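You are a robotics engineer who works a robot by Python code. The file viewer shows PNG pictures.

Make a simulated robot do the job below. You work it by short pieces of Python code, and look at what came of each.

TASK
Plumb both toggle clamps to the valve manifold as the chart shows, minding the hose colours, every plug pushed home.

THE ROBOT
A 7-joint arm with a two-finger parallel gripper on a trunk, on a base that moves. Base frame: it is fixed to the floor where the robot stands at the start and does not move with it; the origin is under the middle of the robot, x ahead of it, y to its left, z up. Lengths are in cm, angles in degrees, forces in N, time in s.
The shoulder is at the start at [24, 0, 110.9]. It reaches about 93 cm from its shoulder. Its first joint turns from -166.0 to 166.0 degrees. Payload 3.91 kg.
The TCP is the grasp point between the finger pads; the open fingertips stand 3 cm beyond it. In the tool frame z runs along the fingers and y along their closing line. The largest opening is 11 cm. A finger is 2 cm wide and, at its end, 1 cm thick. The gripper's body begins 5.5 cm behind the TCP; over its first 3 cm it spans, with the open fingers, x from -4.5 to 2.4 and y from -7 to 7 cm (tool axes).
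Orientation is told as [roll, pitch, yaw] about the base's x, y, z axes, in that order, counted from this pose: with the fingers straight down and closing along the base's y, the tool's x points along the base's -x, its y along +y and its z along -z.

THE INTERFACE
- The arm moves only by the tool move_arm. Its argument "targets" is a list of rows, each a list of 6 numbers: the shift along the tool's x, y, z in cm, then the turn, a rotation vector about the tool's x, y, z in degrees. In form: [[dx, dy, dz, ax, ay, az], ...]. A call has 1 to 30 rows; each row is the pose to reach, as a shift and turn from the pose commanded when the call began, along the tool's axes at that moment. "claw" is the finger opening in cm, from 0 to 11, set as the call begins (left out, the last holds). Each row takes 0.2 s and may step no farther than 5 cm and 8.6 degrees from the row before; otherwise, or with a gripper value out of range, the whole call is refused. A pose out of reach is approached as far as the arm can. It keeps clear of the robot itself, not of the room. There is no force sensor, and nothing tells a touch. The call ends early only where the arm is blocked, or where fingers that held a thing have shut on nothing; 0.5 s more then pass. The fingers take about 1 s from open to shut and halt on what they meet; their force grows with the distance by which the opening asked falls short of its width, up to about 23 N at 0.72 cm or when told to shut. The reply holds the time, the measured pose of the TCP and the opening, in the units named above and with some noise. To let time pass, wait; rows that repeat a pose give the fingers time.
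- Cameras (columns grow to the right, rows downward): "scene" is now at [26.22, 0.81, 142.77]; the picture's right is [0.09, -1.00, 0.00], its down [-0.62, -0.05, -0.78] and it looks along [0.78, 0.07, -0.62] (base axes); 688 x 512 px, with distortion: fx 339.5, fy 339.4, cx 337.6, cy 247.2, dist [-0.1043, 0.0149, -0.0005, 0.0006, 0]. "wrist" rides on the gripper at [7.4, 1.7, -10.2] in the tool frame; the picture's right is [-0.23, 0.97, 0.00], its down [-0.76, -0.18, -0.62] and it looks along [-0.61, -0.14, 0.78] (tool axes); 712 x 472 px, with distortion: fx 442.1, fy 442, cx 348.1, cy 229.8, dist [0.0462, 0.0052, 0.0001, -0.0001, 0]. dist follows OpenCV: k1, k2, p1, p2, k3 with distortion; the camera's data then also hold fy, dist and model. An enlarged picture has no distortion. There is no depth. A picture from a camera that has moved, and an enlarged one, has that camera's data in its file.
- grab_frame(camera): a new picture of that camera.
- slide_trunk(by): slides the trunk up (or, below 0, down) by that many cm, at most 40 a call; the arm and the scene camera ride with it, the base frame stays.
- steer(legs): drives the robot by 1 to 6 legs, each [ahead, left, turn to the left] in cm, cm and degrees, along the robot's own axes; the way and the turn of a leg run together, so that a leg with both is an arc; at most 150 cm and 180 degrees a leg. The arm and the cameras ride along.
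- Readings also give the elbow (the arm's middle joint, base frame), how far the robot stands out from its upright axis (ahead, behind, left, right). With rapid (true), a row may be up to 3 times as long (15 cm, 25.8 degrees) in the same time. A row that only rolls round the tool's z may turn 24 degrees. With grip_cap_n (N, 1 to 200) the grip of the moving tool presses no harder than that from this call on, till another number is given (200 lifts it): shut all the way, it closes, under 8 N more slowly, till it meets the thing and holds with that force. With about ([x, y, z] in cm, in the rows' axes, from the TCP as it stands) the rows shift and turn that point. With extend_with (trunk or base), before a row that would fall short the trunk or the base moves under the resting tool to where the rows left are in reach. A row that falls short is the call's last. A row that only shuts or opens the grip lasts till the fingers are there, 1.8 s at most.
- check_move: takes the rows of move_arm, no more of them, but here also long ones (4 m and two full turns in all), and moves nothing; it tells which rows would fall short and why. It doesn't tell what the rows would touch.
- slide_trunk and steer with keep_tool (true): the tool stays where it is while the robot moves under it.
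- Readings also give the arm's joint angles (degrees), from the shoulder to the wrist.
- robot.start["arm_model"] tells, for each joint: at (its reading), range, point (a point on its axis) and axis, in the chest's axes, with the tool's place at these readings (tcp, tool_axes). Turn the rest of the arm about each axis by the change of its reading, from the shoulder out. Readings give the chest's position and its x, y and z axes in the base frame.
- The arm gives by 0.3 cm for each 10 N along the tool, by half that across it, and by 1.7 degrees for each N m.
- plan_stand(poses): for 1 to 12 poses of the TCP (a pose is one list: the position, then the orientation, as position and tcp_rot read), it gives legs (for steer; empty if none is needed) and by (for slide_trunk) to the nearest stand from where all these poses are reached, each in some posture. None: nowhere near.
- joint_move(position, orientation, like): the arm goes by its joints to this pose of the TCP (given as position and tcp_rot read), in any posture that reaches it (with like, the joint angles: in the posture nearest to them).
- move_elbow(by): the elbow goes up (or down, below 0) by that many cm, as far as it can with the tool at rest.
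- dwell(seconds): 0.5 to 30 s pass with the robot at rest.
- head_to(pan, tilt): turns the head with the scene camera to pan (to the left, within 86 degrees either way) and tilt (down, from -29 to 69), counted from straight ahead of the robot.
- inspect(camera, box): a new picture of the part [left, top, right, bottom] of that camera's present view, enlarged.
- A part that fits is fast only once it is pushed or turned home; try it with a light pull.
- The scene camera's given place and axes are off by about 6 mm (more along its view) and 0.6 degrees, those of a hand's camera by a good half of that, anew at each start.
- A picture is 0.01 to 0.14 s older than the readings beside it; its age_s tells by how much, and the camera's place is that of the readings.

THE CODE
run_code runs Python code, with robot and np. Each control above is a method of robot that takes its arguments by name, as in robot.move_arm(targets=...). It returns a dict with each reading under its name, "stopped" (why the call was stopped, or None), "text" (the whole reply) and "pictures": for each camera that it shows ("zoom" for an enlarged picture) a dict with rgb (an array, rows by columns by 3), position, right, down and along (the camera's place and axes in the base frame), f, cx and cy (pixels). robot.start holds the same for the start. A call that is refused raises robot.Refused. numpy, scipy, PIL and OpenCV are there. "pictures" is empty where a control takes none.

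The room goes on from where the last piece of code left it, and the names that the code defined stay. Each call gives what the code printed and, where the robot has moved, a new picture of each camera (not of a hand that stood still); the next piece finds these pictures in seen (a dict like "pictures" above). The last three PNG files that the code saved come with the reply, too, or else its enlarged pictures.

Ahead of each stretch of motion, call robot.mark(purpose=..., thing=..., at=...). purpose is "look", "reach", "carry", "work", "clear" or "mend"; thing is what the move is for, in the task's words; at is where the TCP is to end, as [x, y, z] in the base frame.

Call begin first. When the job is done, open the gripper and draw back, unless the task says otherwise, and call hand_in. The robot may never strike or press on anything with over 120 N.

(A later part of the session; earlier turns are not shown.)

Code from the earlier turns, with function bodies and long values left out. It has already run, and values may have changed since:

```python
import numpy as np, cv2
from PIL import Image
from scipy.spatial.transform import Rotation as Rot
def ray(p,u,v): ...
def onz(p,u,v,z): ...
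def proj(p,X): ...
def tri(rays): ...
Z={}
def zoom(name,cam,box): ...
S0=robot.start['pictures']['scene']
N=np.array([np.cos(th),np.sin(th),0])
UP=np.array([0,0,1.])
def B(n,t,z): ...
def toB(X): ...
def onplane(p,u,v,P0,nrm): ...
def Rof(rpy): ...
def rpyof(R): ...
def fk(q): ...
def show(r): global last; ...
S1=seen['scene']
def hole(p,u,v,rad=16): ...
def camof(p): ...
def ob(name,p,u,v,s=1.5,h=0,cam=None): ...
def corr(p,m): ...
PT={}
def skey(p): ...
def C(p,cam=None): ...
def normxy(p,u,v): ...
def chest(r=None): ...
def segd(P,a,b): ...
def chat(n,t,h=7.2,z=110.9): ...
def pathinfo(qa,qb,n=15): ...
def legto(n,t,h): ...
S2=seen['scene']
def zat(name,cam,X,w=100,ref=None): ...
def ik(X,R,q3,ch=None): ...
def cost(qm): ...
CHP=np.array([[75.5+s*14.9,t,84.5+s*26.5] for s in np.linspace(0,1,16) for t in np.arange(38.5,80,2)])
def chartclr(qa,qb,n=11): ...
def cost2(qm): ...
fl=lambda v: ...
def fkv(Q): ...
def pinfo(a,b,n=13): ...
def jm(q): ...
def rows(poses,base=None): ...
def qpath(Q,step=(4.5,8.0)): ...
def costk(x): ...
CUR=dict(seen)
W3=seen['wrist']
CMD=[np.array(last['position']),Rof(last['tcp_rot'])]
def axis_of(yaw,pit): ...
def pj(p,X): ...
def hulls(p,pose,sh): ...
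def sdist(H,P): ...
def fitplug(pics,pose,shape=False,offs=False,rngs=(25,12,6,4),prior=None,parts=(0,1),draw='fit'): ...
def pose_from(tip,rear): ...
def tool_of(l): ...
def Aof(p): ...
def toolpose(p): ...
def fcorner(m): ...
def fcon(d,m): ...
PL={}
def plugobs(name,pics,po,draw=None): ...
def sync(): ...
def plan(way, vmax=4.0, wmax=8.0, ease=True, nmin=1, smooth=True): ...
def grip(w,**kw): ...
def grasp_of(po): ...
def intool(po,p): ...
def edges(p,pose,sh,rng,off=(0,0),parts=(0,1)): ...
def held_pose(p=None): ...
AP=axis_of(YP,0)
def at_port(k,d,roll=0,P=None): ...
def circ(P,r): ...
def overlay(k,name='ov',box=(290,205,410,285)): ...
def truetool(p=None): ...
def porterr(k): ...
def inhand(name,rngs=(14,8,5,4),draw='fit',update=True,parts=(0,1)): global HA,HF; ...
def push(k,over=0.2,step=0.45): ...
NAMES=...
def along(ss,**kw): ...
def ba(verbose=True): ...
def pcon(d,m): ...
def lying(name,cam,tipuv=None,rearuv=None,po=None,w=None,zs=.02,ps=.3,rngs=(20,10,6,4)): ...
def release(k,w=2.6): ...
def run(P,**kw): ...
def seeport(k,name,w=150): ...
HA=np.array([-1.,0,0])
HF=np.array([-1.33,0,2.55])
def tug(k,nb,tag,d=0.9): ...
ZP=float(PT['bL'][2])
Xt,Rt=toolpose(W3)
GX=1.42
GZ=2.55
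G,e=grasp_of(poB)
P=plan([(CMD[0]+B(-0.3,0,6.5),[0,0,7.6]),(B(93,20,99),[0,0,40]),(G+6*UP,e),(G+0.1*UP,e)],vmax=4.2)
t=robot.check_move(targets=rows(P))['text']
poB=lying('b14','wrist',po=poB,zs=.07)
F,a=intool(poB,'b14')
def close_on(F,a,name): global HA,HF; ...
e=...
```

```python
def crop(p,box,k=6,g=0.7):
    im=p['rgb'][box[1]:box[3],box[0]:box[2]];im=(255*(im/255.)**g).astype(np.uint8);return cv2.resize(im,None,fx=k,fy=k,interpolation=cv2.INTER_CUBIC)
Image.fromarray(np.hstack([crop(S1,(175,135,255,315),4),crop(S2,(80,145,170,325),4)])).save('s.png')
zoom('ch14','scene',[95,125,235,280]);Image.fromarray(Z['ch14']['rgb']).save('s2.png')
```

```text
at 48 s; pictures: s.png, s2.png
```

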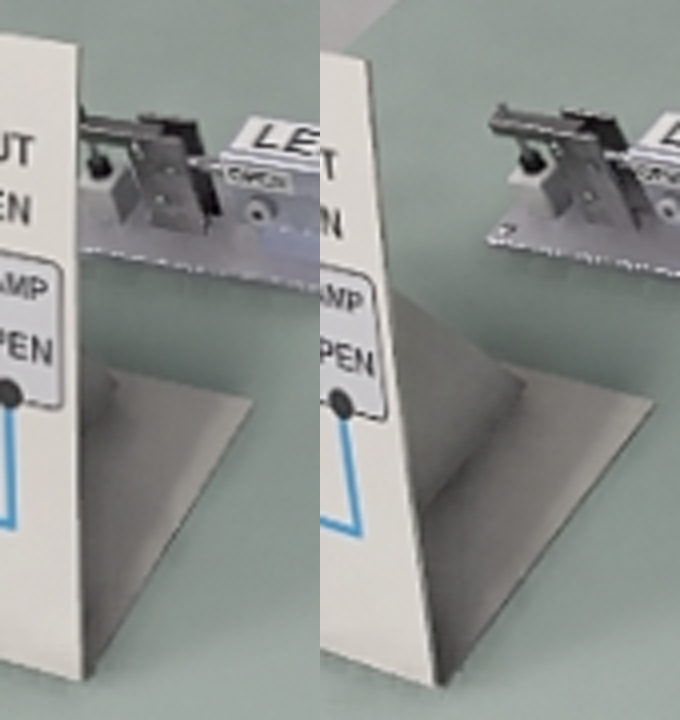

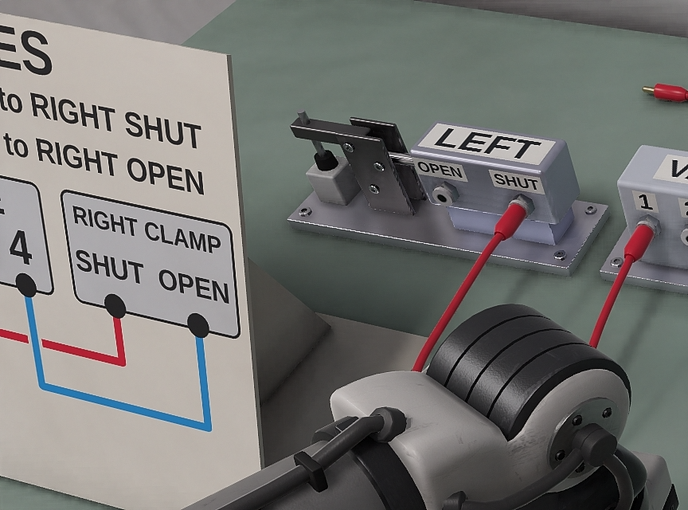

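```python
ob('chtop','ch14',227,54);ba(['chtop'])
def t2(a,ua,b,ub): return toB(tri([ray(C(a),*ua),ray(C(b),*ub)])[0])
print('left top',t2('l0',(517,201),'l2',(478,177)),t2('l0',(280,166),'l2',(266,84)),'valve top',t2('v0',(456,175),'v2',(503,162)),t2('v0',(535,126),'v2',(618,103)),t2('v0',(112,195),'v2',(132,121)))
print('clamp',t2('l0',(168,210),'l2',(146,118)),t2('l0',(187,181),'l2',(179,88)),'gusset',toB(onz(C('ch14'),330,327,85)))
def boxpts(lo,hi,st=1.0):
    g=[np.linspace(a,b,int(np.ceil((b-a)/st))+1) for a,b in zip(lo,hi)];return np.stack(np.meshgrid(*g),-1).reshape(-1,3)
from scipy.spatial import cKDTree
HAND=dict(fing=np.vstack([boxpts((-1,-1.7,.5),(1,1.7,3.2),.5),boxpts((-1.1,-2.5,-5.5),(1.1,2.5,.5),.7)]),plug=np.vstack([boxpts((-1.4,-.7,1.8),(1.7,.7,3.2),.5),boxpts((-2.8,-.3,2.2),(-1.4,.3,2.8),.4)]),body=boxpts((-4.5,-7,-13),(2.6,7,-5.5)),cam=boxpts((6,-.3,-14.3),(10.2,3.8,-8)))
ct=toB(PT['chtop']);CHP=np.array([[75.9+s*(ct[0]+.5-75.9)+.03*(t-39),t+(1-s)*.7,84.8+s*(ct[2]-84.8)] for s in np.linspace(0,1,40) for t in np.arange(ct[1],60,1)])
OBST=dict(chart=CHP,left=np.vstack([boxpts((104.9,32.6,85),(110,43.6,92.9)),boxpts((105.5,46,85),(109,57,94.5))]),valve=boxpts((105,11.3,85),(110.5,27.2,94.2)),right=np.vstack([boxpts((105,-5.3,85),(110.2,5.7,92.9)),boxpts((105.8,-19,85),(109.3,-7.5,94.5))]),
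  hoses=np.vstack([boxpts((100.8,t-.7,89.6),(105,t+.7,91),.4) for t in(35,24.6)]+[boxpts((90,t-.5,89.5),(101,t+.5,90.6),.5) for t in(35,24.6)]))
def clearance(P,arm=True,q3=95,skip=()):
    out={};tr={k:cKDTree(v) for k,v in OBST.items()}
    for i,(X,R) in enumerate(P):
        for h,pts in HAND.items():
            if h in skip: continue
            W=toB(X+pts@R.T)
            for k,t in tr.items():
                d=t.query(W)[0].min()
                if d<out.get((h,k),(4,))[0]: out[(h,k)]=(round(float(d),1),i)
        if arm and (i%2==0 or i==len(P)-1):
            q,c,pts=ik(X,R,q3);d=min(segd(p,pts[3],pts[5]) for p in CHP[CHP[:,2]>104])
            if d<out.get('forearm',(99,))[0]: out['forearm']=(round(float(d),1),i)
    print(out)
HA=np.array([-1.,0,0]);X,e=at_port('LO',-0.9,21);print(toB(X),e)
WAY=[(CMD[0]+B(0.5,1,5),[0,0,99]),(B(91,19,97.5),[4,0,88]),(B(100.5,32,97),[16,0,70]),(B(100.8,39.8,96.8),[21,0,45]),(X+B(0.2,0,0.8),[21,0,24]),(X,e)]
P=plan(WAY,vmax=3.0,wmax=7);print(len(P),robot.check_move(targets=rows(P+[(X+3.2*AP,Rof(e))]))['text']);clearance(P)
```

```text
chi2 38.9 dof 105 wrist mount [ 0.25 -0.45  0.19  0.07 -0.08  0.14] this stop None
chtop [ 90.14  38.61 111.29] [0.33 0.3  0.22]
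left top [105.73  33.11  93.68] [108.64  43.19  93.67] valve top [106.07  14.22  93.87] [109.94  11.72  93.62] [105.25  26.63  93.71]
clamp [106.42  46.88  93.1 ] [108.21  46.74  93.23] gusset [93.53 46.84 85.  ]
[100.28  40.49  92.66] [21.000000000000004, 0.0, 7.600000000000001]
23 every row is in reach
{'forearm': (8.1, 22), ('fing', 'hoses'): (2.3, 14), ('plug', 'hoses'): (2.7, 13), ('fing', 'left'): (2.5, 17), ('plug', 'left'): (1.8, 20), ('body', 'left'): (2.5, 22), ('cam', 'chart'): (1.5, 22)}
at 48 s; pictures: scene, wrist
```

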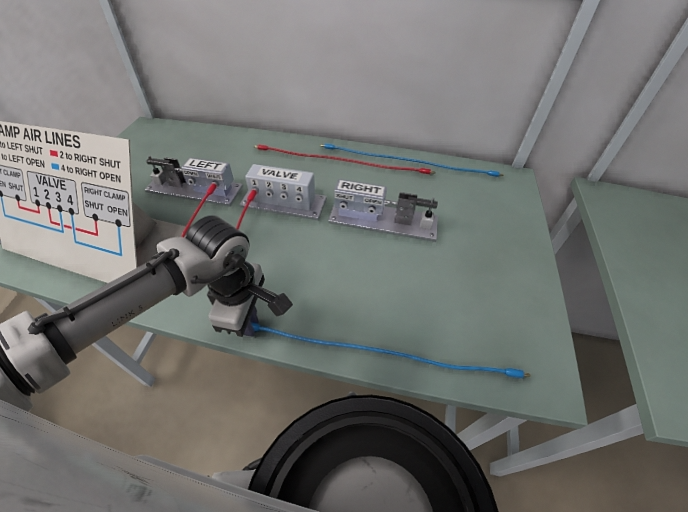

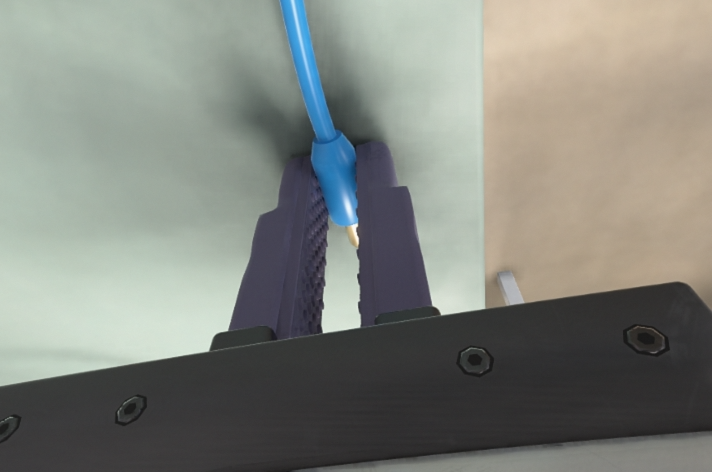

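```python
OBST['left']=np.vstack([boxpts((104.9,32.6,85),(109.3,43.6,93.7)),boxpts((105.8,46,85),(108.8,57,94.3))]);OBST['right']=np.vstack([boxpts((105,-5.3,85),(109.5,5.7,93.7)),boxpts((106,-19,85),(109,-7.5,94.3))])
X,e=at_port('LO',-0.9,19)
WAY=[(CMD[0]+B(0.3,1,5),[0,0,99]),(B(91,19,97.5),[4,0,90]),(B(100.3,31,97.5),[12,0,72])]
P=plan(WAY,vmax=2.8,wmax=7);clearance(P)
robot.mark(purpose='carry',thing='blue hose plug to LEFT OPEN',at=fl(at_port('LO',1.4,19)[0]))
run(P);sync();inhand('h15')
```

```text
{'forearm': (13.8, 14), ('plug', 'hoses'): (3.3, 8), ('fing', 'hoses'): (3.2, 9), ('fing', 'left'): (3.5, 14), ('plug', 'left'): (3.8, 14)}
stop None t 51.5 tcpB [100.39  30.95  97.39] rot [12.4, 0.4, 72.3] w 1.26 
  q [-61.7, 101.0, 99.7, 52.7, -97.8, -99.4, -54.6] elbowB [ 69.24  19.59 117.09] base [26.56, -6.66, 6.9] chest [40.54, -4.83, 110.81]
tool [100.36  30.96  97.35] [12.31  0.34 72.23]
fit med resid 0.4 n 99
in tool: face [-1.35 -0.02  2.57] tip [-2.74 -0.01  2.57] yaw 0.22 nose up 0.01
at 51 s; pictures: scene, wrist, fit.png
```

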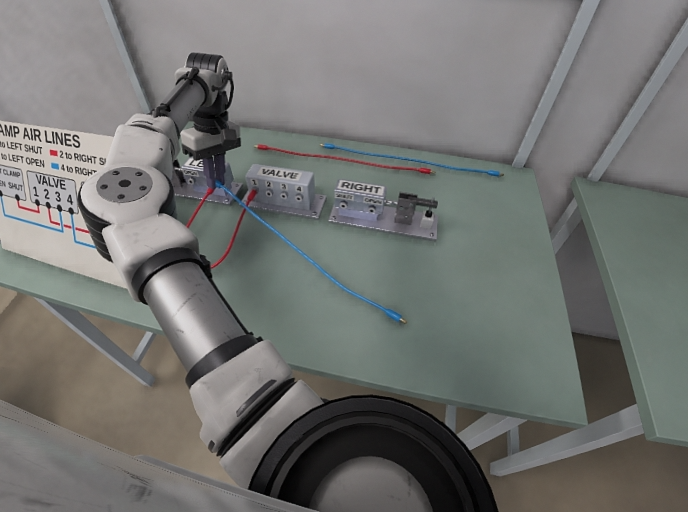

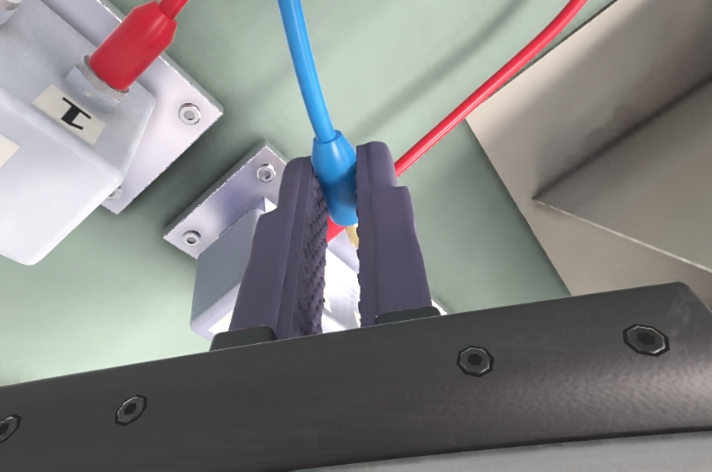

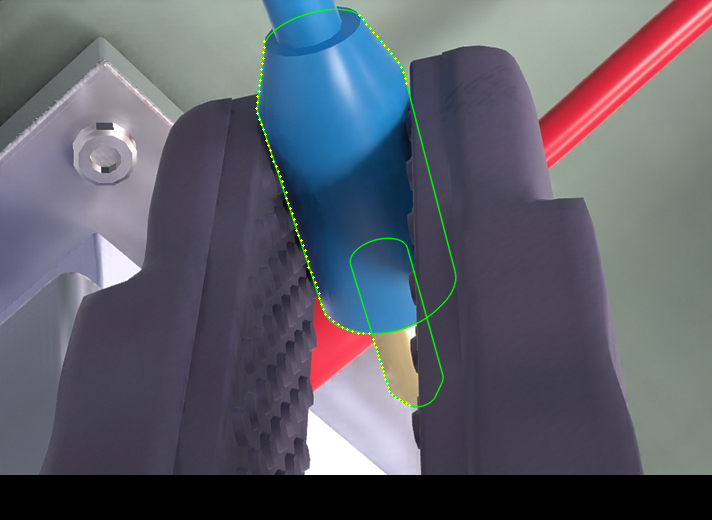

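```python
HA=np.array([-1.,0,0]);X,e=at_port('LO',-0.9,19)
P=plan([(B(100.8,39.8,97),[18,0,50]),(X+B(0.3,0,0.9),[19,0,25]),(X,e)],vmax=2.4,wmax=6.5);clearance(P,q3=100);print(len(P),robot.check_move(targets=rows(P+[(X+3.2*AP,Rof(e))]))['text'])
run(P);sync()
seeport('V2','w16a');inhand('h16');porterr('LO');overlay('LO')
```

```text
{('fing', 'left'): (2.2, 5), ('fing', 'hoses'): (2.4, 3), ('plug', 'left'): (1.8, 9), ('plug', 'hoses'): (2.7, 2), 'forearm': (7.7, 11), ('body', 'left'): (2.0, 11), ('cam', 'chart'): (1.4, 11)}
12 every row is in reach
stop None t 54.1 tcpB [100.38  40.6   92.91] rot [19.0, -0.2, 7.4] w 1.25 
  q [-67.9, 98.5, 103.8, 55.7, -86.2, -79.3, 10.8] elbowB [ 66.42  21.9  115.31] base [26.56, -6.66, 6.9] chest [40.54, -4.84, 110.79]
tool [100.39  40.63  92.72] [19.09 -0.32  7.26]
V2 not in view
fit med resid 0.34 n 98
in tool: face [-1.35 -0.01  2.58] tip [-2.74  0.    2.57] yaw 0.63 nose up 0.45
port-tip (along,left,up) [ 0.75 -0.06 -0.02] axis yaw,pitch [0.11 0.96]
at 54 s; pictures: scene, wrist, fit.png, ov.png
```

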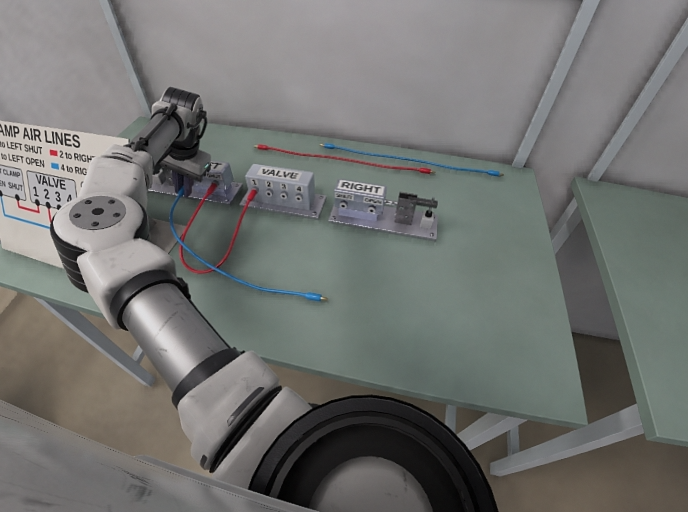

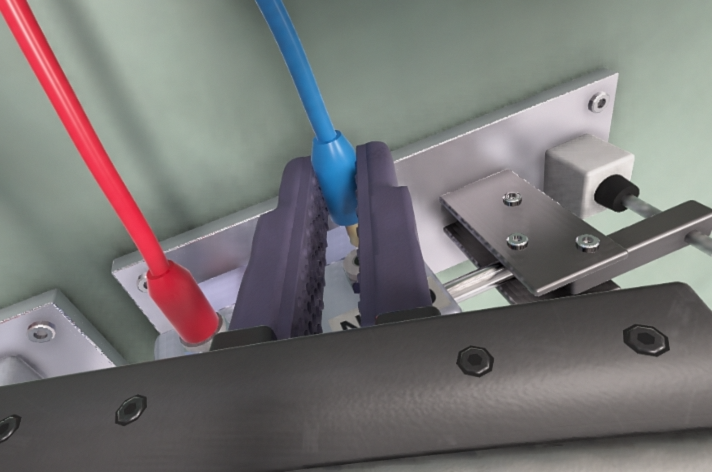

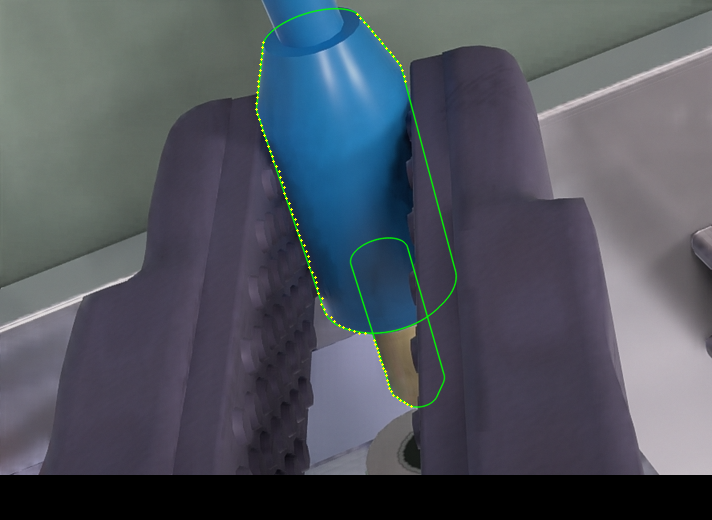

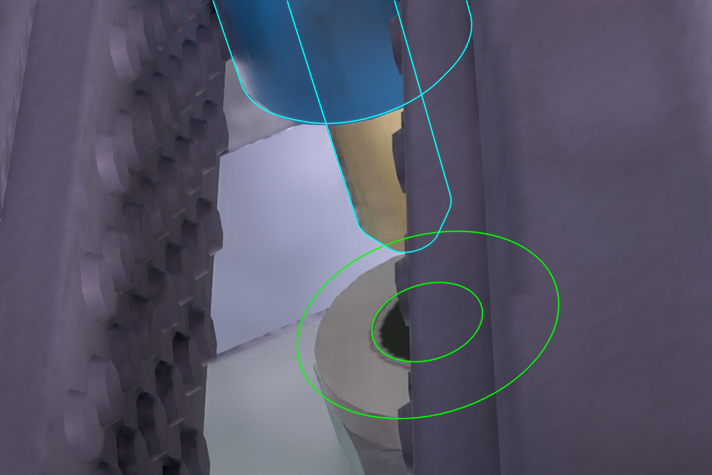

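```python
def nudge(k,du,dv):
    p=Z['ov'];uv=pj(C(p),PT[k])+[du,dv];ob(k,p,*uv,s=2.5,cam='wrist');ba(False)
nudge('LO',10,9)
push('LO',over=0.8)
inhand('h17',parts=(0,),draw=None);porterr('LO');overlay('LO')
```

```text
chi2 40.3 dof 107 wrist mount [ 0.25 -0.44  0.18  0.08 -0.08  0.15] this stop [-0.04 -0.04  0.    0.02 -0.02  0.  ]
port-tip (along,left,up) [ 0.8  -0.03  0.03] axis yaw,pitch [0.1  0.94]
cmd [103.38  40.62  92.75]
stop None t 55.8 tcpB [102.73  40.68  92.78] rot [18.7, 0.9, 7.8] w 1.26 
  q [-61.3, 96.6, 103.3, 44.9, -85.9, -81.0, 15.0] elbowB [ 69.95  20.01 113.93] base [26.55, -6.67, 6.9] chest [40.43, -4.68, 110.79]
tool [102.8   40.73  92.66] [18.66  0.68  7.77]
fit med resid 0.3 n 78
in tool: face [-1.34 -0.01  2.55] tip [-2.73  0.    2.56] yaw 0.41 nose up -0.44
port-tip (along,left,up) [-1.59 -0.15  0.1 ] axis yaw,pitch [ 0.71 -0.96]
at 56 s; pictures: scene, wrist, ov.png
```

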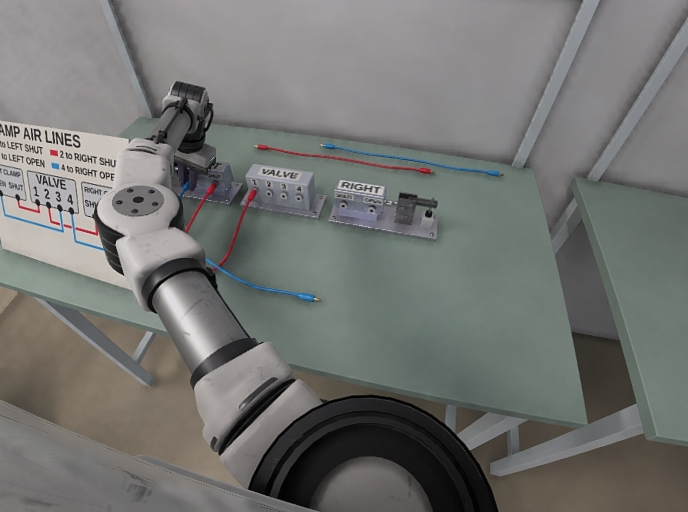

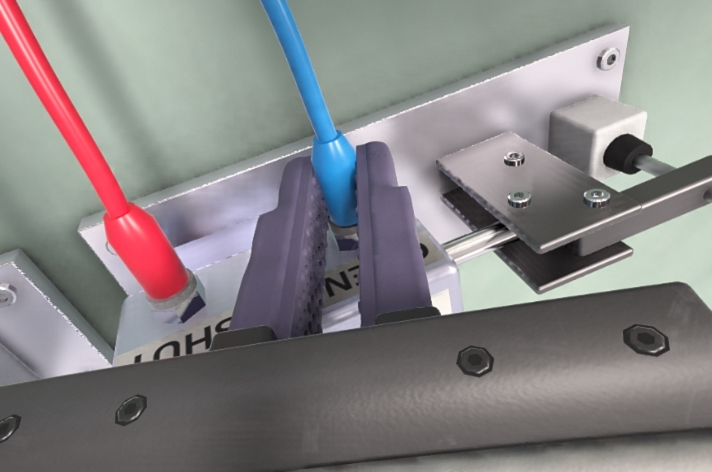

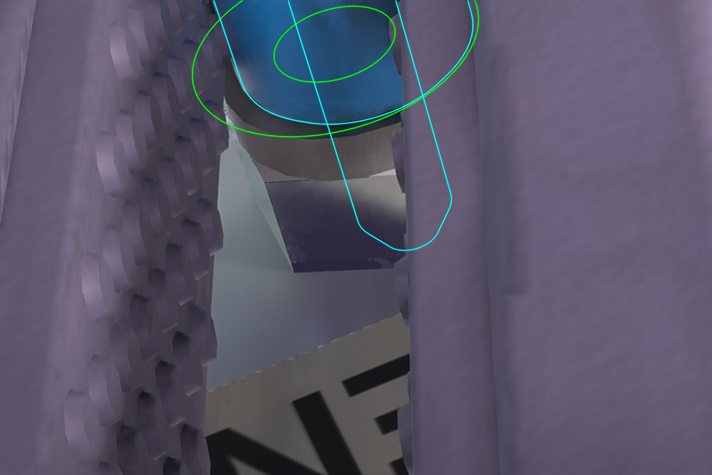

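```python
print(tug('LO',[],'w18',0.85))
poT=lying('t3','scene',(321,300),(299,296),zs=.08,ps=2);G,e=grasp_of(poT);print(toB(G),e)
```

```text
stop None t 56.5 tcpB [102.69  40.66  92.74] rot [19.1, -0.3, 7.6] w 1.26 
  q [-63.1, 97.0, 103.0, 48.0, -85.4, -79.9, 13.5] elbowB [ 69.    20.82 114.31] base [26.59, -6.65, 6.9] chest [40.58, -4.61, 110.77]
tool [102.68  40.7   92.58] [19.17 -0.31  7.34]
chi2 40.3 dof 107 wrist mount [ 0.25 -0.44  0.18  0.08 -0.08  0.15] this stop None
fit med resid 0.26 n 78
in tool: face [-1.34 -0.    2.55] tip [-2.73  0.01  2.55] yaw 0.51 nose up -0.16
port-tip (along,left,up) [-1.52 -0.12  0.11] axis yaw,pitch [0.28 0.32]
1.518629384011306
fit med resid 0.24 n 178
plug face [82.4   4.11 85.39] yaw,pitch [-84.5    1.04]
[82.45  5.53 87.94] [0, 0, -84.49752812632515]
at 56 s; pictures: scene, wrist, ov.png, fit.png
```

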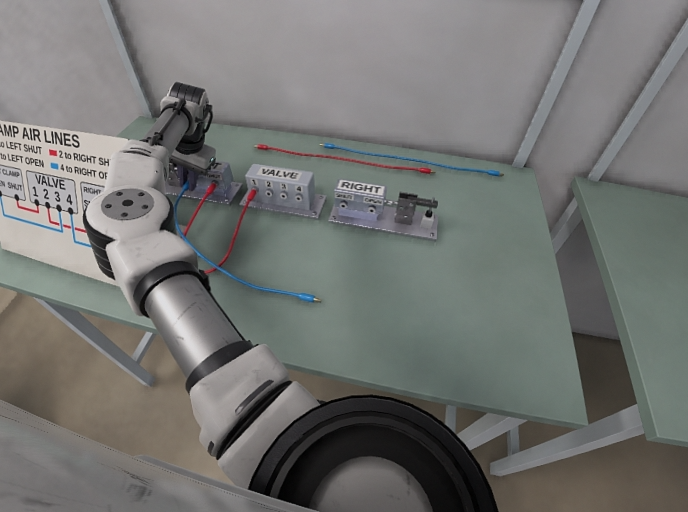

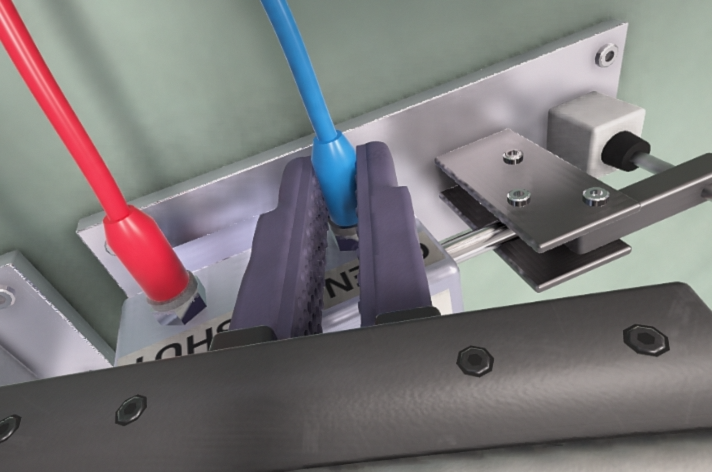

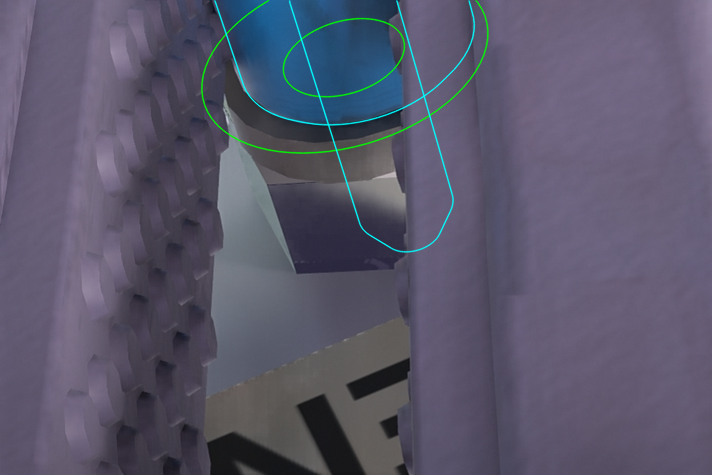

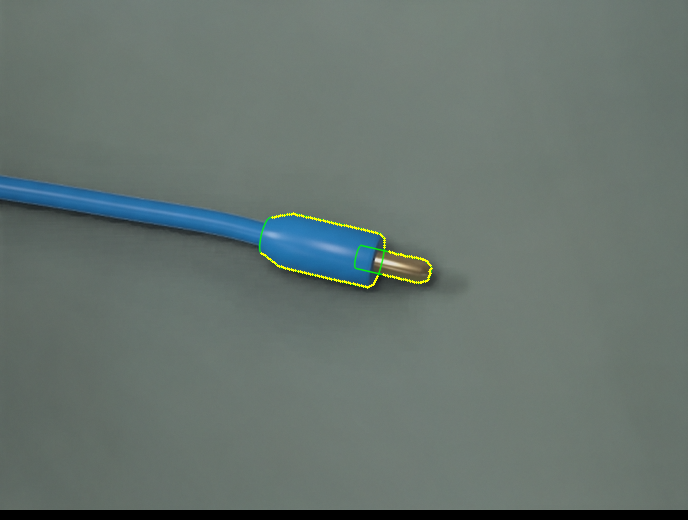

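```python
poT[2]=ZP;poT[4]=0;G,e=grasp_of(poT)
def way(): return [(CMD[0]+B(0,-1.8,5.3),[19,0,7.6]),(B(102,29,98.3),[12,0,7.6]),(B(93,15,98),[2,0,-35]),(G+6*UP,e),(G+0.05*UP,e)]
HAND['fing']=np.vstack([boxpts((-1,-2.5,.5),(1,-1.4,3.2),.5),boxpts((-1,1.4,.5),(1,2.5,3.2),.5),boxpts((-1.1,-3.2,-5.5),(1.1,3.2,.5),.7)])
P=plan(way(),vmax=3.8);clearance(P,q3=100,skip=('plug',));t=robot.check_move(targets=rows(P))['text'];print(len(P),t)
```

```text
{('fing', 'left'): (1.1, 0), ('fing', 'hoses'): (2.2, 1), ('body', 'left'): (3.6, 0), ('cam', 'chart'): (2.3, 1), 'forearm': (9.5, 0), ('fing', 'valve'): (3.0, 3)}
18 every row is in reach
at 56 s; pictures: scene, wrist
```

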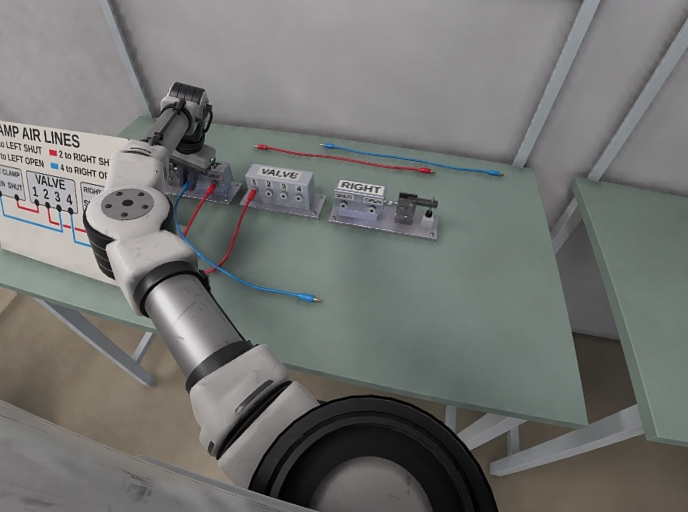

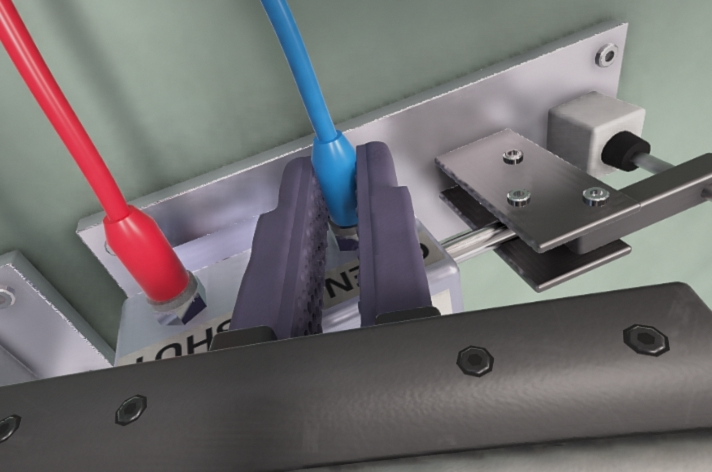

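```python
release('LO',3.0)
CUR['scene']=robot.grab_frame(camera='scene')['pictures']['scene']
poT=lying('t3b','scene',po=poT);poT[2]=ZP;poT[4]=0;G,e=grasp_of(poT)
robot.mark(purpose='reach',thing='free plug of the first blue hose',at=fl(G))
run(plan(way(),vmax=3.8));sync()
poT=lying('t3w','wrist',po=poT,zs=.07,ps=2);F,a=intool(poT,'t3w')
```

```text
stop None t 57.4 tcpB [102.45  40.63  92.9 ] rot [19.1, -0.3, 7.6] w 2.96 
  q [-63.4, 97.1, 102.9, 48.6, -85.4, -80.0, 13.3] elbowB [ 68.85  20.58 114.51] base [26.56, -6.66, 6.9] chest [40.55, -4.57, 110.77]
fit med resid 0.23 n 178
plug face [82.35  4.09 85.47] yaw,pitch [-83.93   0.11]
stop None t 61.4 tcpB [82.34  5.53 88.41] rot [-0.1, 0.0, -84.0] w 2.96 
  q [-90.1, 95.8, 95.7, 131.0, -90.7, -82.0, 50.5] elbowB [ 53.17  26.18 113.79] base [26.56, -6.66, 6.9] chest [40.56, -4.57, 110.74]
tool [82.41  5.58 88.48] [  0.    -0.08 -84.1 ]
fit med resid 0.24 n 168
plug face [82.24  4.08 85.51] yaw,pitch [-83.88  -0.16]
in tool: face [-1.49 -0.13  2.97] tip [-2.88 -0.12  2.98] yaw 0.22 nose up -0.24
at 61 s; pictures: scene, wrist, fit.png
```

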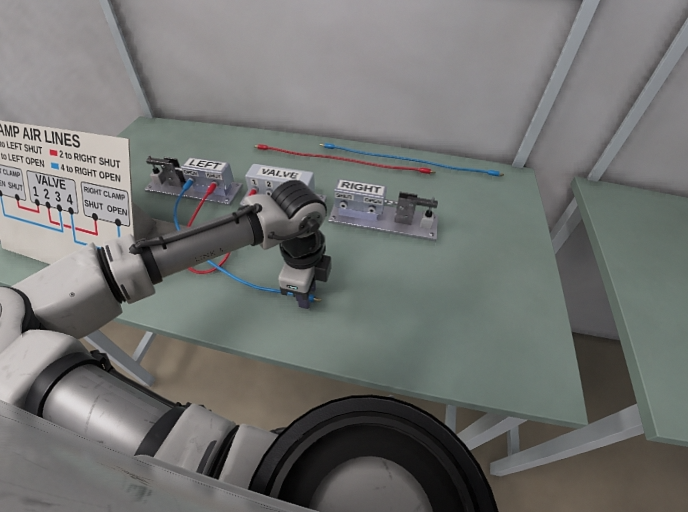

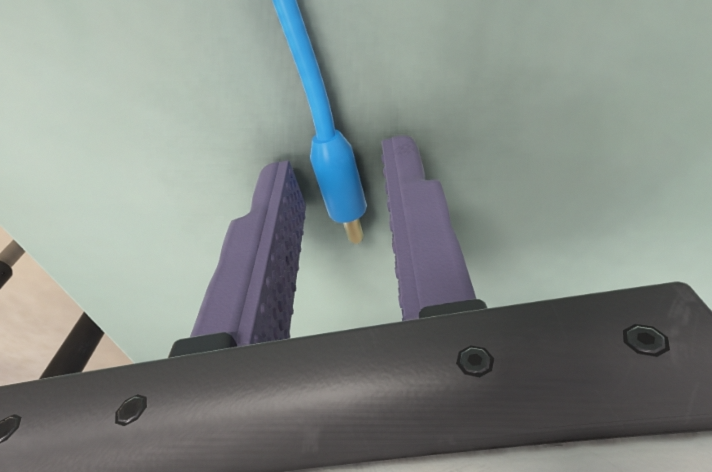

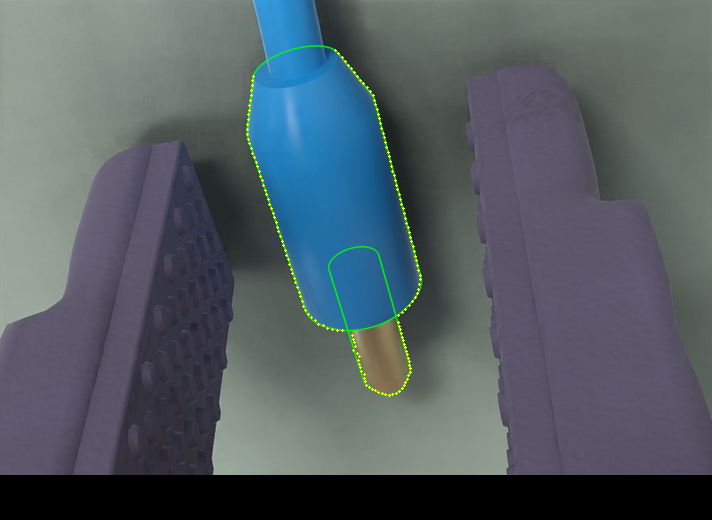

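```python
close_on(F,a,'h19')
assert abs(HA[1])<0.02 and abs(HA[2])<0.04 and HF[2]<2.7
HA=np.array([-1.,0,0]);X,e=at_port('V3',-1.1,0);e0=float(rpyof(CMD[1])[2])
P=plan([(CMD[0]+B(0,0.7,3.5),[0,0,e0]),(CMD[0]+B(3,3,5.3),[0,0,e0+18]),(B(94,13,93.3),[0,0,-10]),(X-2.5*AP,e),(X,e)],vmax=2.6,wmax=7);print(len(P),robot.check_move(targets=rows(P))['text'])
robot.mark(purpose='carry',thing='blue hose plug to valve port 3',at=fl(at_port('V3',1.4)[0]))
run(P);sync()
seeport('V2','w20a');seeport('V4','w20c');seeport('RS','w20d');ba(['V3'])
inhand('h20');porterr('V3');overlay('V3')
```

```text
stop None t 61.9 tcpB [82.22  5.48 88.21] rot [-0.1, 0.0, -83.9] w 2.96 
  q [-90.3, 95.6, 96.1, 131.3, -90.2, -81.8, 50.2] elbowB [ 52.83  26.22 113.8 ] base [26.56, -6.66, 6.9] chest [40.55, -4.57, 110.74]
stop None t 62.9 tcpB [82.22  5.48 88.23] rot [-0.1, 0.0, -83.9] w 1.27 
  q [-90.3, 95.6, 96.1, 131.3, -90.2, -81.8, 50.2] elbowB [ 52.83  26.22 113.8 ] base [26.56, -6.66, 6.9] chest [40.55, -4.57, 110.74]
tool [82.2   5.4  88.22] [ -0.09  -0.12 -83.95]
fit med resid 0.22 n 98
in tool: face [-1.46 -0.02  2.71] tip [-2.85 -0.02  2.71] yaw 0.02 nose up -0.04
Traceback (most recent call last):
  File "code56", line 3, in <module>
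    assert abs(HA[1])<0.02 and abs(HA[2])<0.04 and HF[2]<2.7
           ^^^^^^^^^^^^^^^^^^^^^^^^^^^^^^^^^^^^^^^^^^^^^^^^^
AssertionError
at 63 s; pictures: scene, wrist, fit0.png
```

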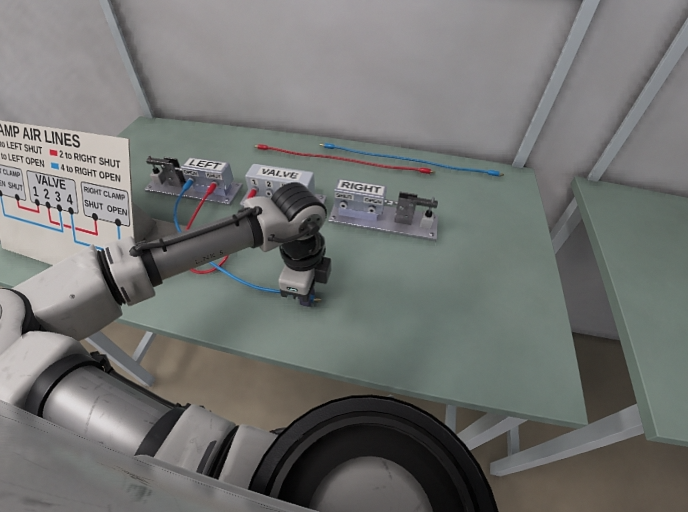

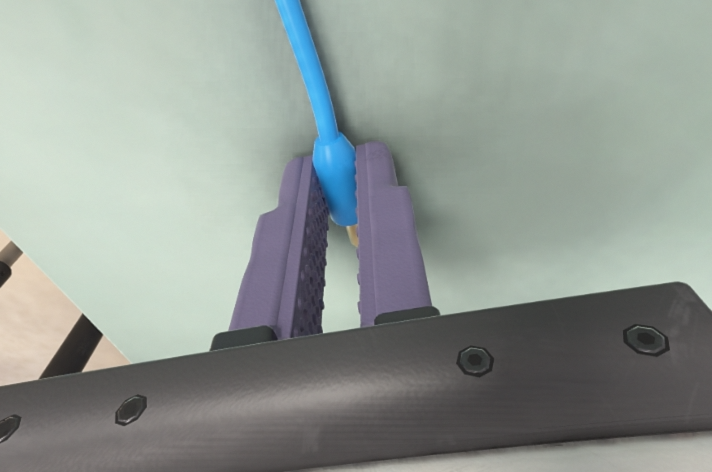

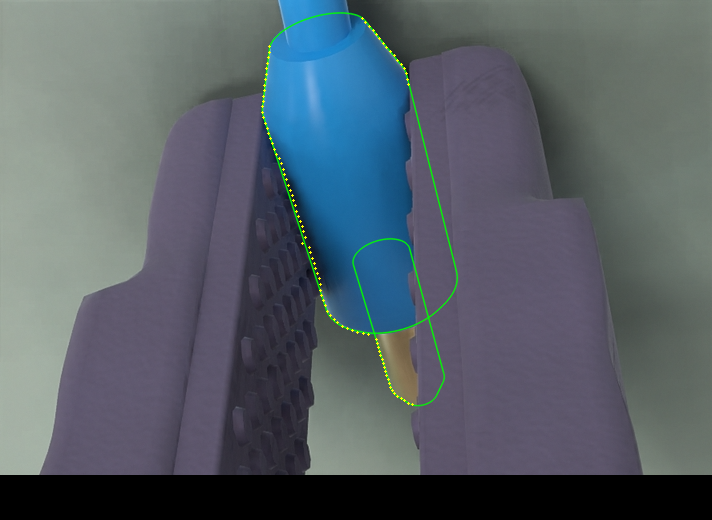

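```python
HA=np.array([-1.,0,0]);X,e=at_port('V3',-1.1,0);e0=float(rpyof(CMD[1])[2])
P=plan([(CMD[0]+B(0,0.7,3.5),[0,0,e0]),(CMD[0]+B(3,3,5.3),[0,0,e0+18]),(B(94,13,93.4),[0,0,-10]),(X-2.5*AP,e),(X,e)],vmax=2.6,wmax=7)
P=[(CMD[0]+.4*(P[0][0]-CMD[0]),CMD[1])]+P;print(len(P),robot.check_move(targets=rows(P))['text'])
robot.mark(purpose='carry',thing='blue hose plug to valve port 3',at=fl(at_port('V3',1.4)[0]))
run(P);sync()
seeport('V2','w20a');seeport('V4','w20c');seeport('RS','w20d');ba(['V3'])
inhand('h20');porterr('V3');overlay('V3')
```

```text
18 every row is in reach
stop None t 67.2 tcpB [100.08  17.46  92.78] rot [-0.1, 0.0, 8.1] w 1.28 
  q [-71.3, 99.3, 96.4, 86.1, -99.8, -84.4, -14.8] elbowB [ 64.8   22.83 116.21] base [26.56, -6.66, 6.9] chest [40.56, -4.57, 110.8]
tool [100.12  17.51  92.74] [0.06 0.   8.12]
V2 [359.19 237.25] [363.5 243.1] 0.97
V4 rejected, area ratio 7.706644437376252
RS [146.09 236.83] [163.93 242.74] 0.97
chi2 44.0 dof 111 wrist mount [ 0.25 -0.45  0.17  0.04 -0.1   0.14] this stop [-0.04 -0.04 -0.06  0.01 -0.03  0.02]
V3 [104.06  17.4   90.31] [0.04 0.03 0.08]
fit med resid 0.45 n 98
in tool: face [-1.48 -0.03  2.73] tip [-2.87 -0.04  2.73] yaw -0.32 nose up -0.01
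port-tip (along,left,up) [ 1.15 -0.1   0.28] axis yaw,pitch [ 0.16 -0.02]
at 67 s; pictures: scene, wrist, fit.png, ov.png
```

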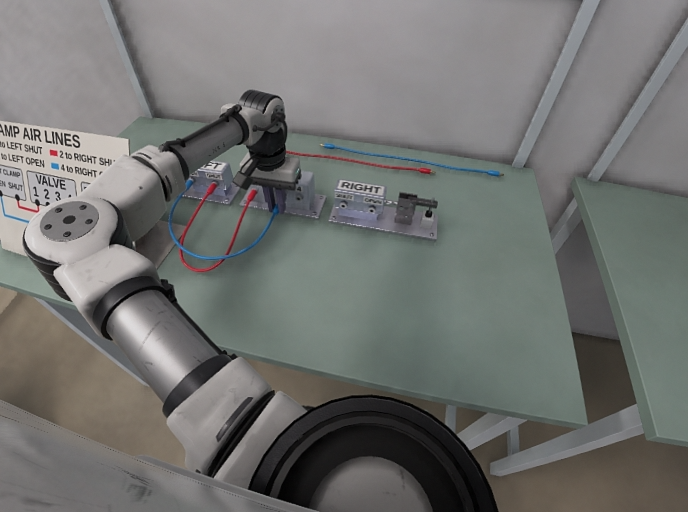

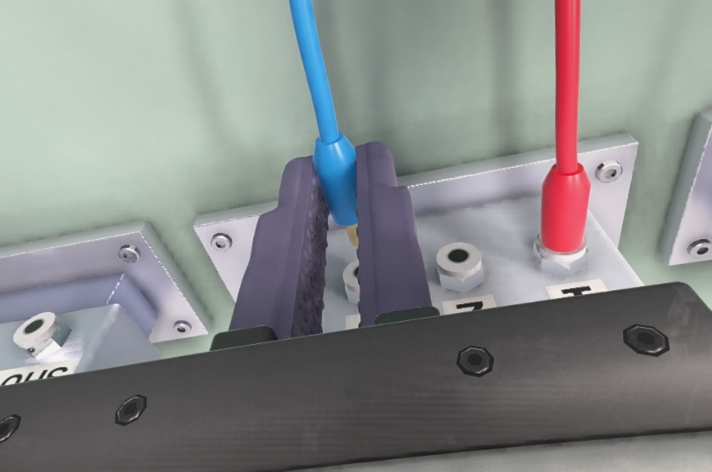

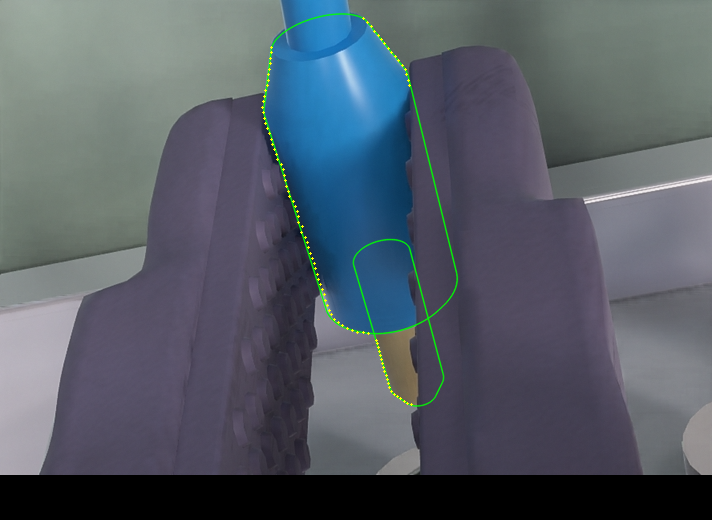

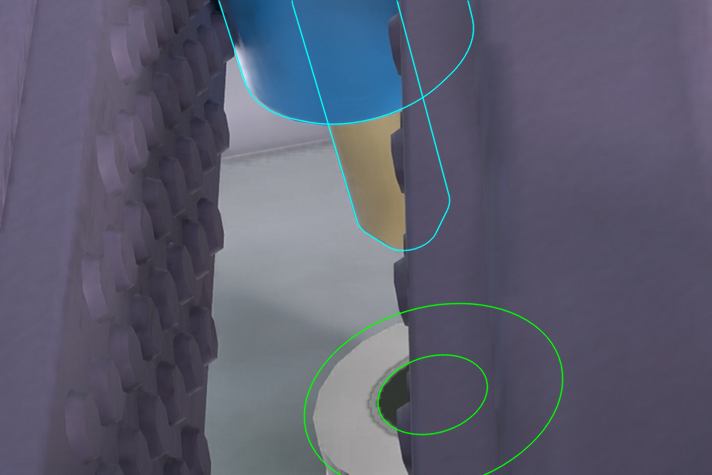

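```python
def closein(k,nb,tag,gap=0.3):
    d=porterr(k);X0,R=CMD;lat=d-(d@AP)*AP
    run([(X0+lat+0.5*(d@AP-gap)*AP,R),(X0+d-gap*AP,R)]);sync()
    for n in nb: seeport(n,tag+n)
    ba(False);inhand(tag+'h',draw=None);d=porterr(k);overlay(k);return np.linalg.norm(d-(d@AP)*AP)
def seat(k,nb,tag):
    push(k,over=0.8)
    for n in nb: seeport(n,tag+n)
    ba(False);inhand(tag+'h',parts=(0,),draw=None);d=porterr(k);overlay(k);return -d@AP
if closein('V3',['V2','RS'],'w21')<0.16: print(seat('V3',['V2','RS'],'w22'))
```

```text
port-tip (along,left,up) [ 1.15 -0.1   0.28] axis yaw,pitch [ 0.16 -0.02]
stop None t 67.8 tcpB [100.92  17.32  93.13] rot [-0.1, 0.0, 8.0] w 1.28 
  q [-69.9, 99.2, 96.1, 84.0, -99.9, -85.1, -14.2] elbowB [ 65.33  22.54 116.19] base [26.56, -6.66, 6.9] chest [40.56, -4.57, 110.8]
tool [100.84  17.39  93.12] [-0.01 -0.01  8.02]
V2 [359.63 238.44] [356.71 232.42] 0.97
RS [140.32 234.55] [133.4  229.86] 0.97
chi2 44.9 dof 115 wrist mount [ 0.25 -0.45  0.17  0.06 -0.09  0.15] this stop [ 0.02  0.04  0.02 -0.01  0.02  0.  ]
fit med resid 0.53 n 98
in tool: face [-1.49 -0.03  2.74] tip [-2.88 -0.04  2.74] yaw -0.31 nose up 0.19
port-tip (along,left,up) [ 0.28 -0.01 -0.09] axis yaw,pitch [0.11 0.21]
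port-tip (along,left,up) [ 0.28 -0.01 -0.09] axis yaw,pitch [0.11 0.21]
cmd [103.31  17.4   93.03]
stop None t 69.6 tcpB [102.92  17.36  93.01] rot [-0.2, 1.3, 8.0] w 1.28 
  q [-65.8, 98.2, 96.2, 78.0, -99.9, -87.0, -12.3] elbowB [ 67.73  21.03 115.39] base [26.54, -6.67, 6.9] chest [40.37, -4.85, 110.79]
tool [102.63  17.48  93.04] [-0.21  1.24  8.  ]
V2 [359.65 237.43] [367.43 222.76] 0.97
RS not in view
chi2 47.9 dof 117 wrist mount [ 0.25 -0.44  0.19  0.07 -0.08  0.17] this stop [-0.04  0.08  0.02 -0.03 -0.02  0.01]
fit med resid 0.43 n 77
in tool: face [-1.42 -0.    2.68] tip [-2.81 -0.    2.72] yaw 0.08 nose up -1.68
port-tip (along,left,up) [-1.4  -0.03 -0.01] axis yaw,pitch [ 0.46 -2.89]
1.3962431605055774
at 70 s; pictures: scene, wrist, ov.png
```

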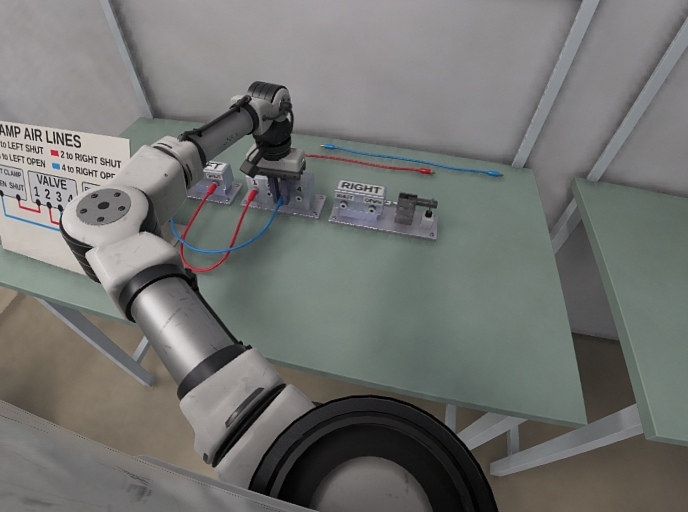

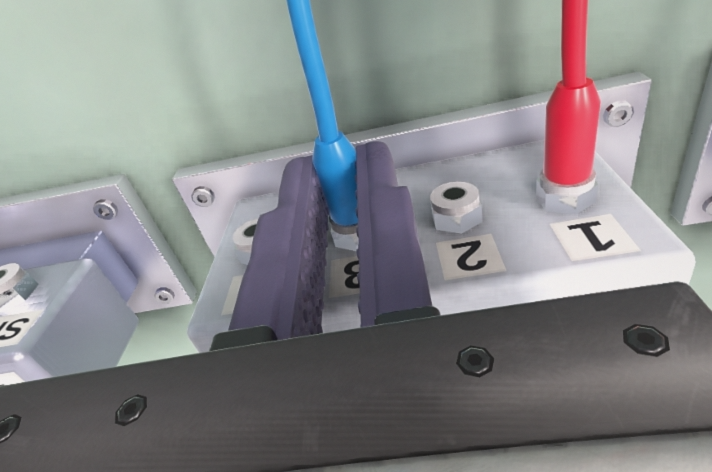

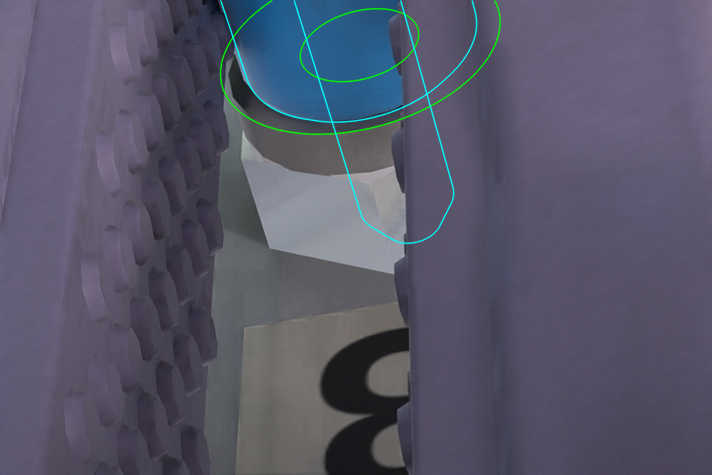

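```python
print(tug('V3',['V2'],'w23',0.88))
BK={}
for k,(tp,rr) in dict(rL=((255,147),(269,149)),rR=((436,172),(419,170)),bL=((321,146),(336,148)),bR=((503,175),(487,173))).items():
    BK[k]=lying('bk'+k,'scene',tp,rr,w=70);import shutil;shutil.copy('fit.png','f_'+k+'.tmp')
Image.fromarray(np.vstack([np.hstack([np.array(Image.open('f_'+k+'.tmp'))[130:390,150:550] for k in ks]) for ks in(('rL','rR'),('bL','bR'))])).save('fit.png')
q=C(CUR['scene']);print('frame post foot',toB(onz(q,517,166,84.8)),'table right edge',toB(onz(q,537,170,84.8)),toB(onz(q,585,424,84.8)),'clamp base right',toB(onz(q,436,240,84.8)),toB(onz(q,437,218,85.8)))
print('sign',toB(onplane(C(S0),300,50,B(138,0,0),N)),toB(onplane(C(S0),300,12,B(138,0,0),N)))
```

```text
stop None t 70.2 tcpB [102.68  17.26  93.15] rot [0.0, -0.1, 8.1] w 1.27 
  q [-67.2, 99.1, 96.8, 80.2, -100.1, -84.8, -13.3] elbowB [ 66.79  21.47 116.21] base [26.9, -5.93, 6.9] chest [40.63, -4.64, 110.82]
tool [102.6   17.4   92.98] [ 0.12 -0.25  8.11]
V2 [359.25 240.61] [359.54 232.66] 0.97
chi2 48.6 dof 119 wrist mount [ 0.24 -0.44  0.19  0.09 -0.07  0.17] this stop [-0.    0.05  0.   -0.02 -0.    0.  ]
fit med resid 0.58 n 78
in tool: face [-1.44  0.01  2.69] tip [-2.83  0.02  2.69] yaw 0.53 nose up 0.08
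port-tip (along,left,up) [-1.42 -0.05 -0.05] axis yaw,pitch [1.04 0.34]
1.423740454626914
fit med resid 0.96 n 66
plug face [127.01  34.3   85.48] yaw,pitch [139.06   0.01]
fit med resid 0.24 n 183
plug face [128.41 -15.58  85.47] yaw,pitch [-82.24   0.05]
fit med resid 0.21 n 175
plug face [133.27  15.51  85.47] yaw,pitch [95.83 -0.07]
fit med resid 0.25 n 177
plug face [132.51 -34.41  85.47] yaw,pitch [-83.15  -0.14]
frame post foot [139.05 -40.53  84.8 ] table right edge [138.79 -46.33  84.8 ] [ 69.61 -45.3   84.8 ] clamp base right [104.16 -18.35  84.8 ] [110.31 -18.07  85.8 ]
sign [138.     3.77 129.41] [138.     3.3  139.44]
at 70 s; pictures: scene, wrist, ov.png, fit.png
```

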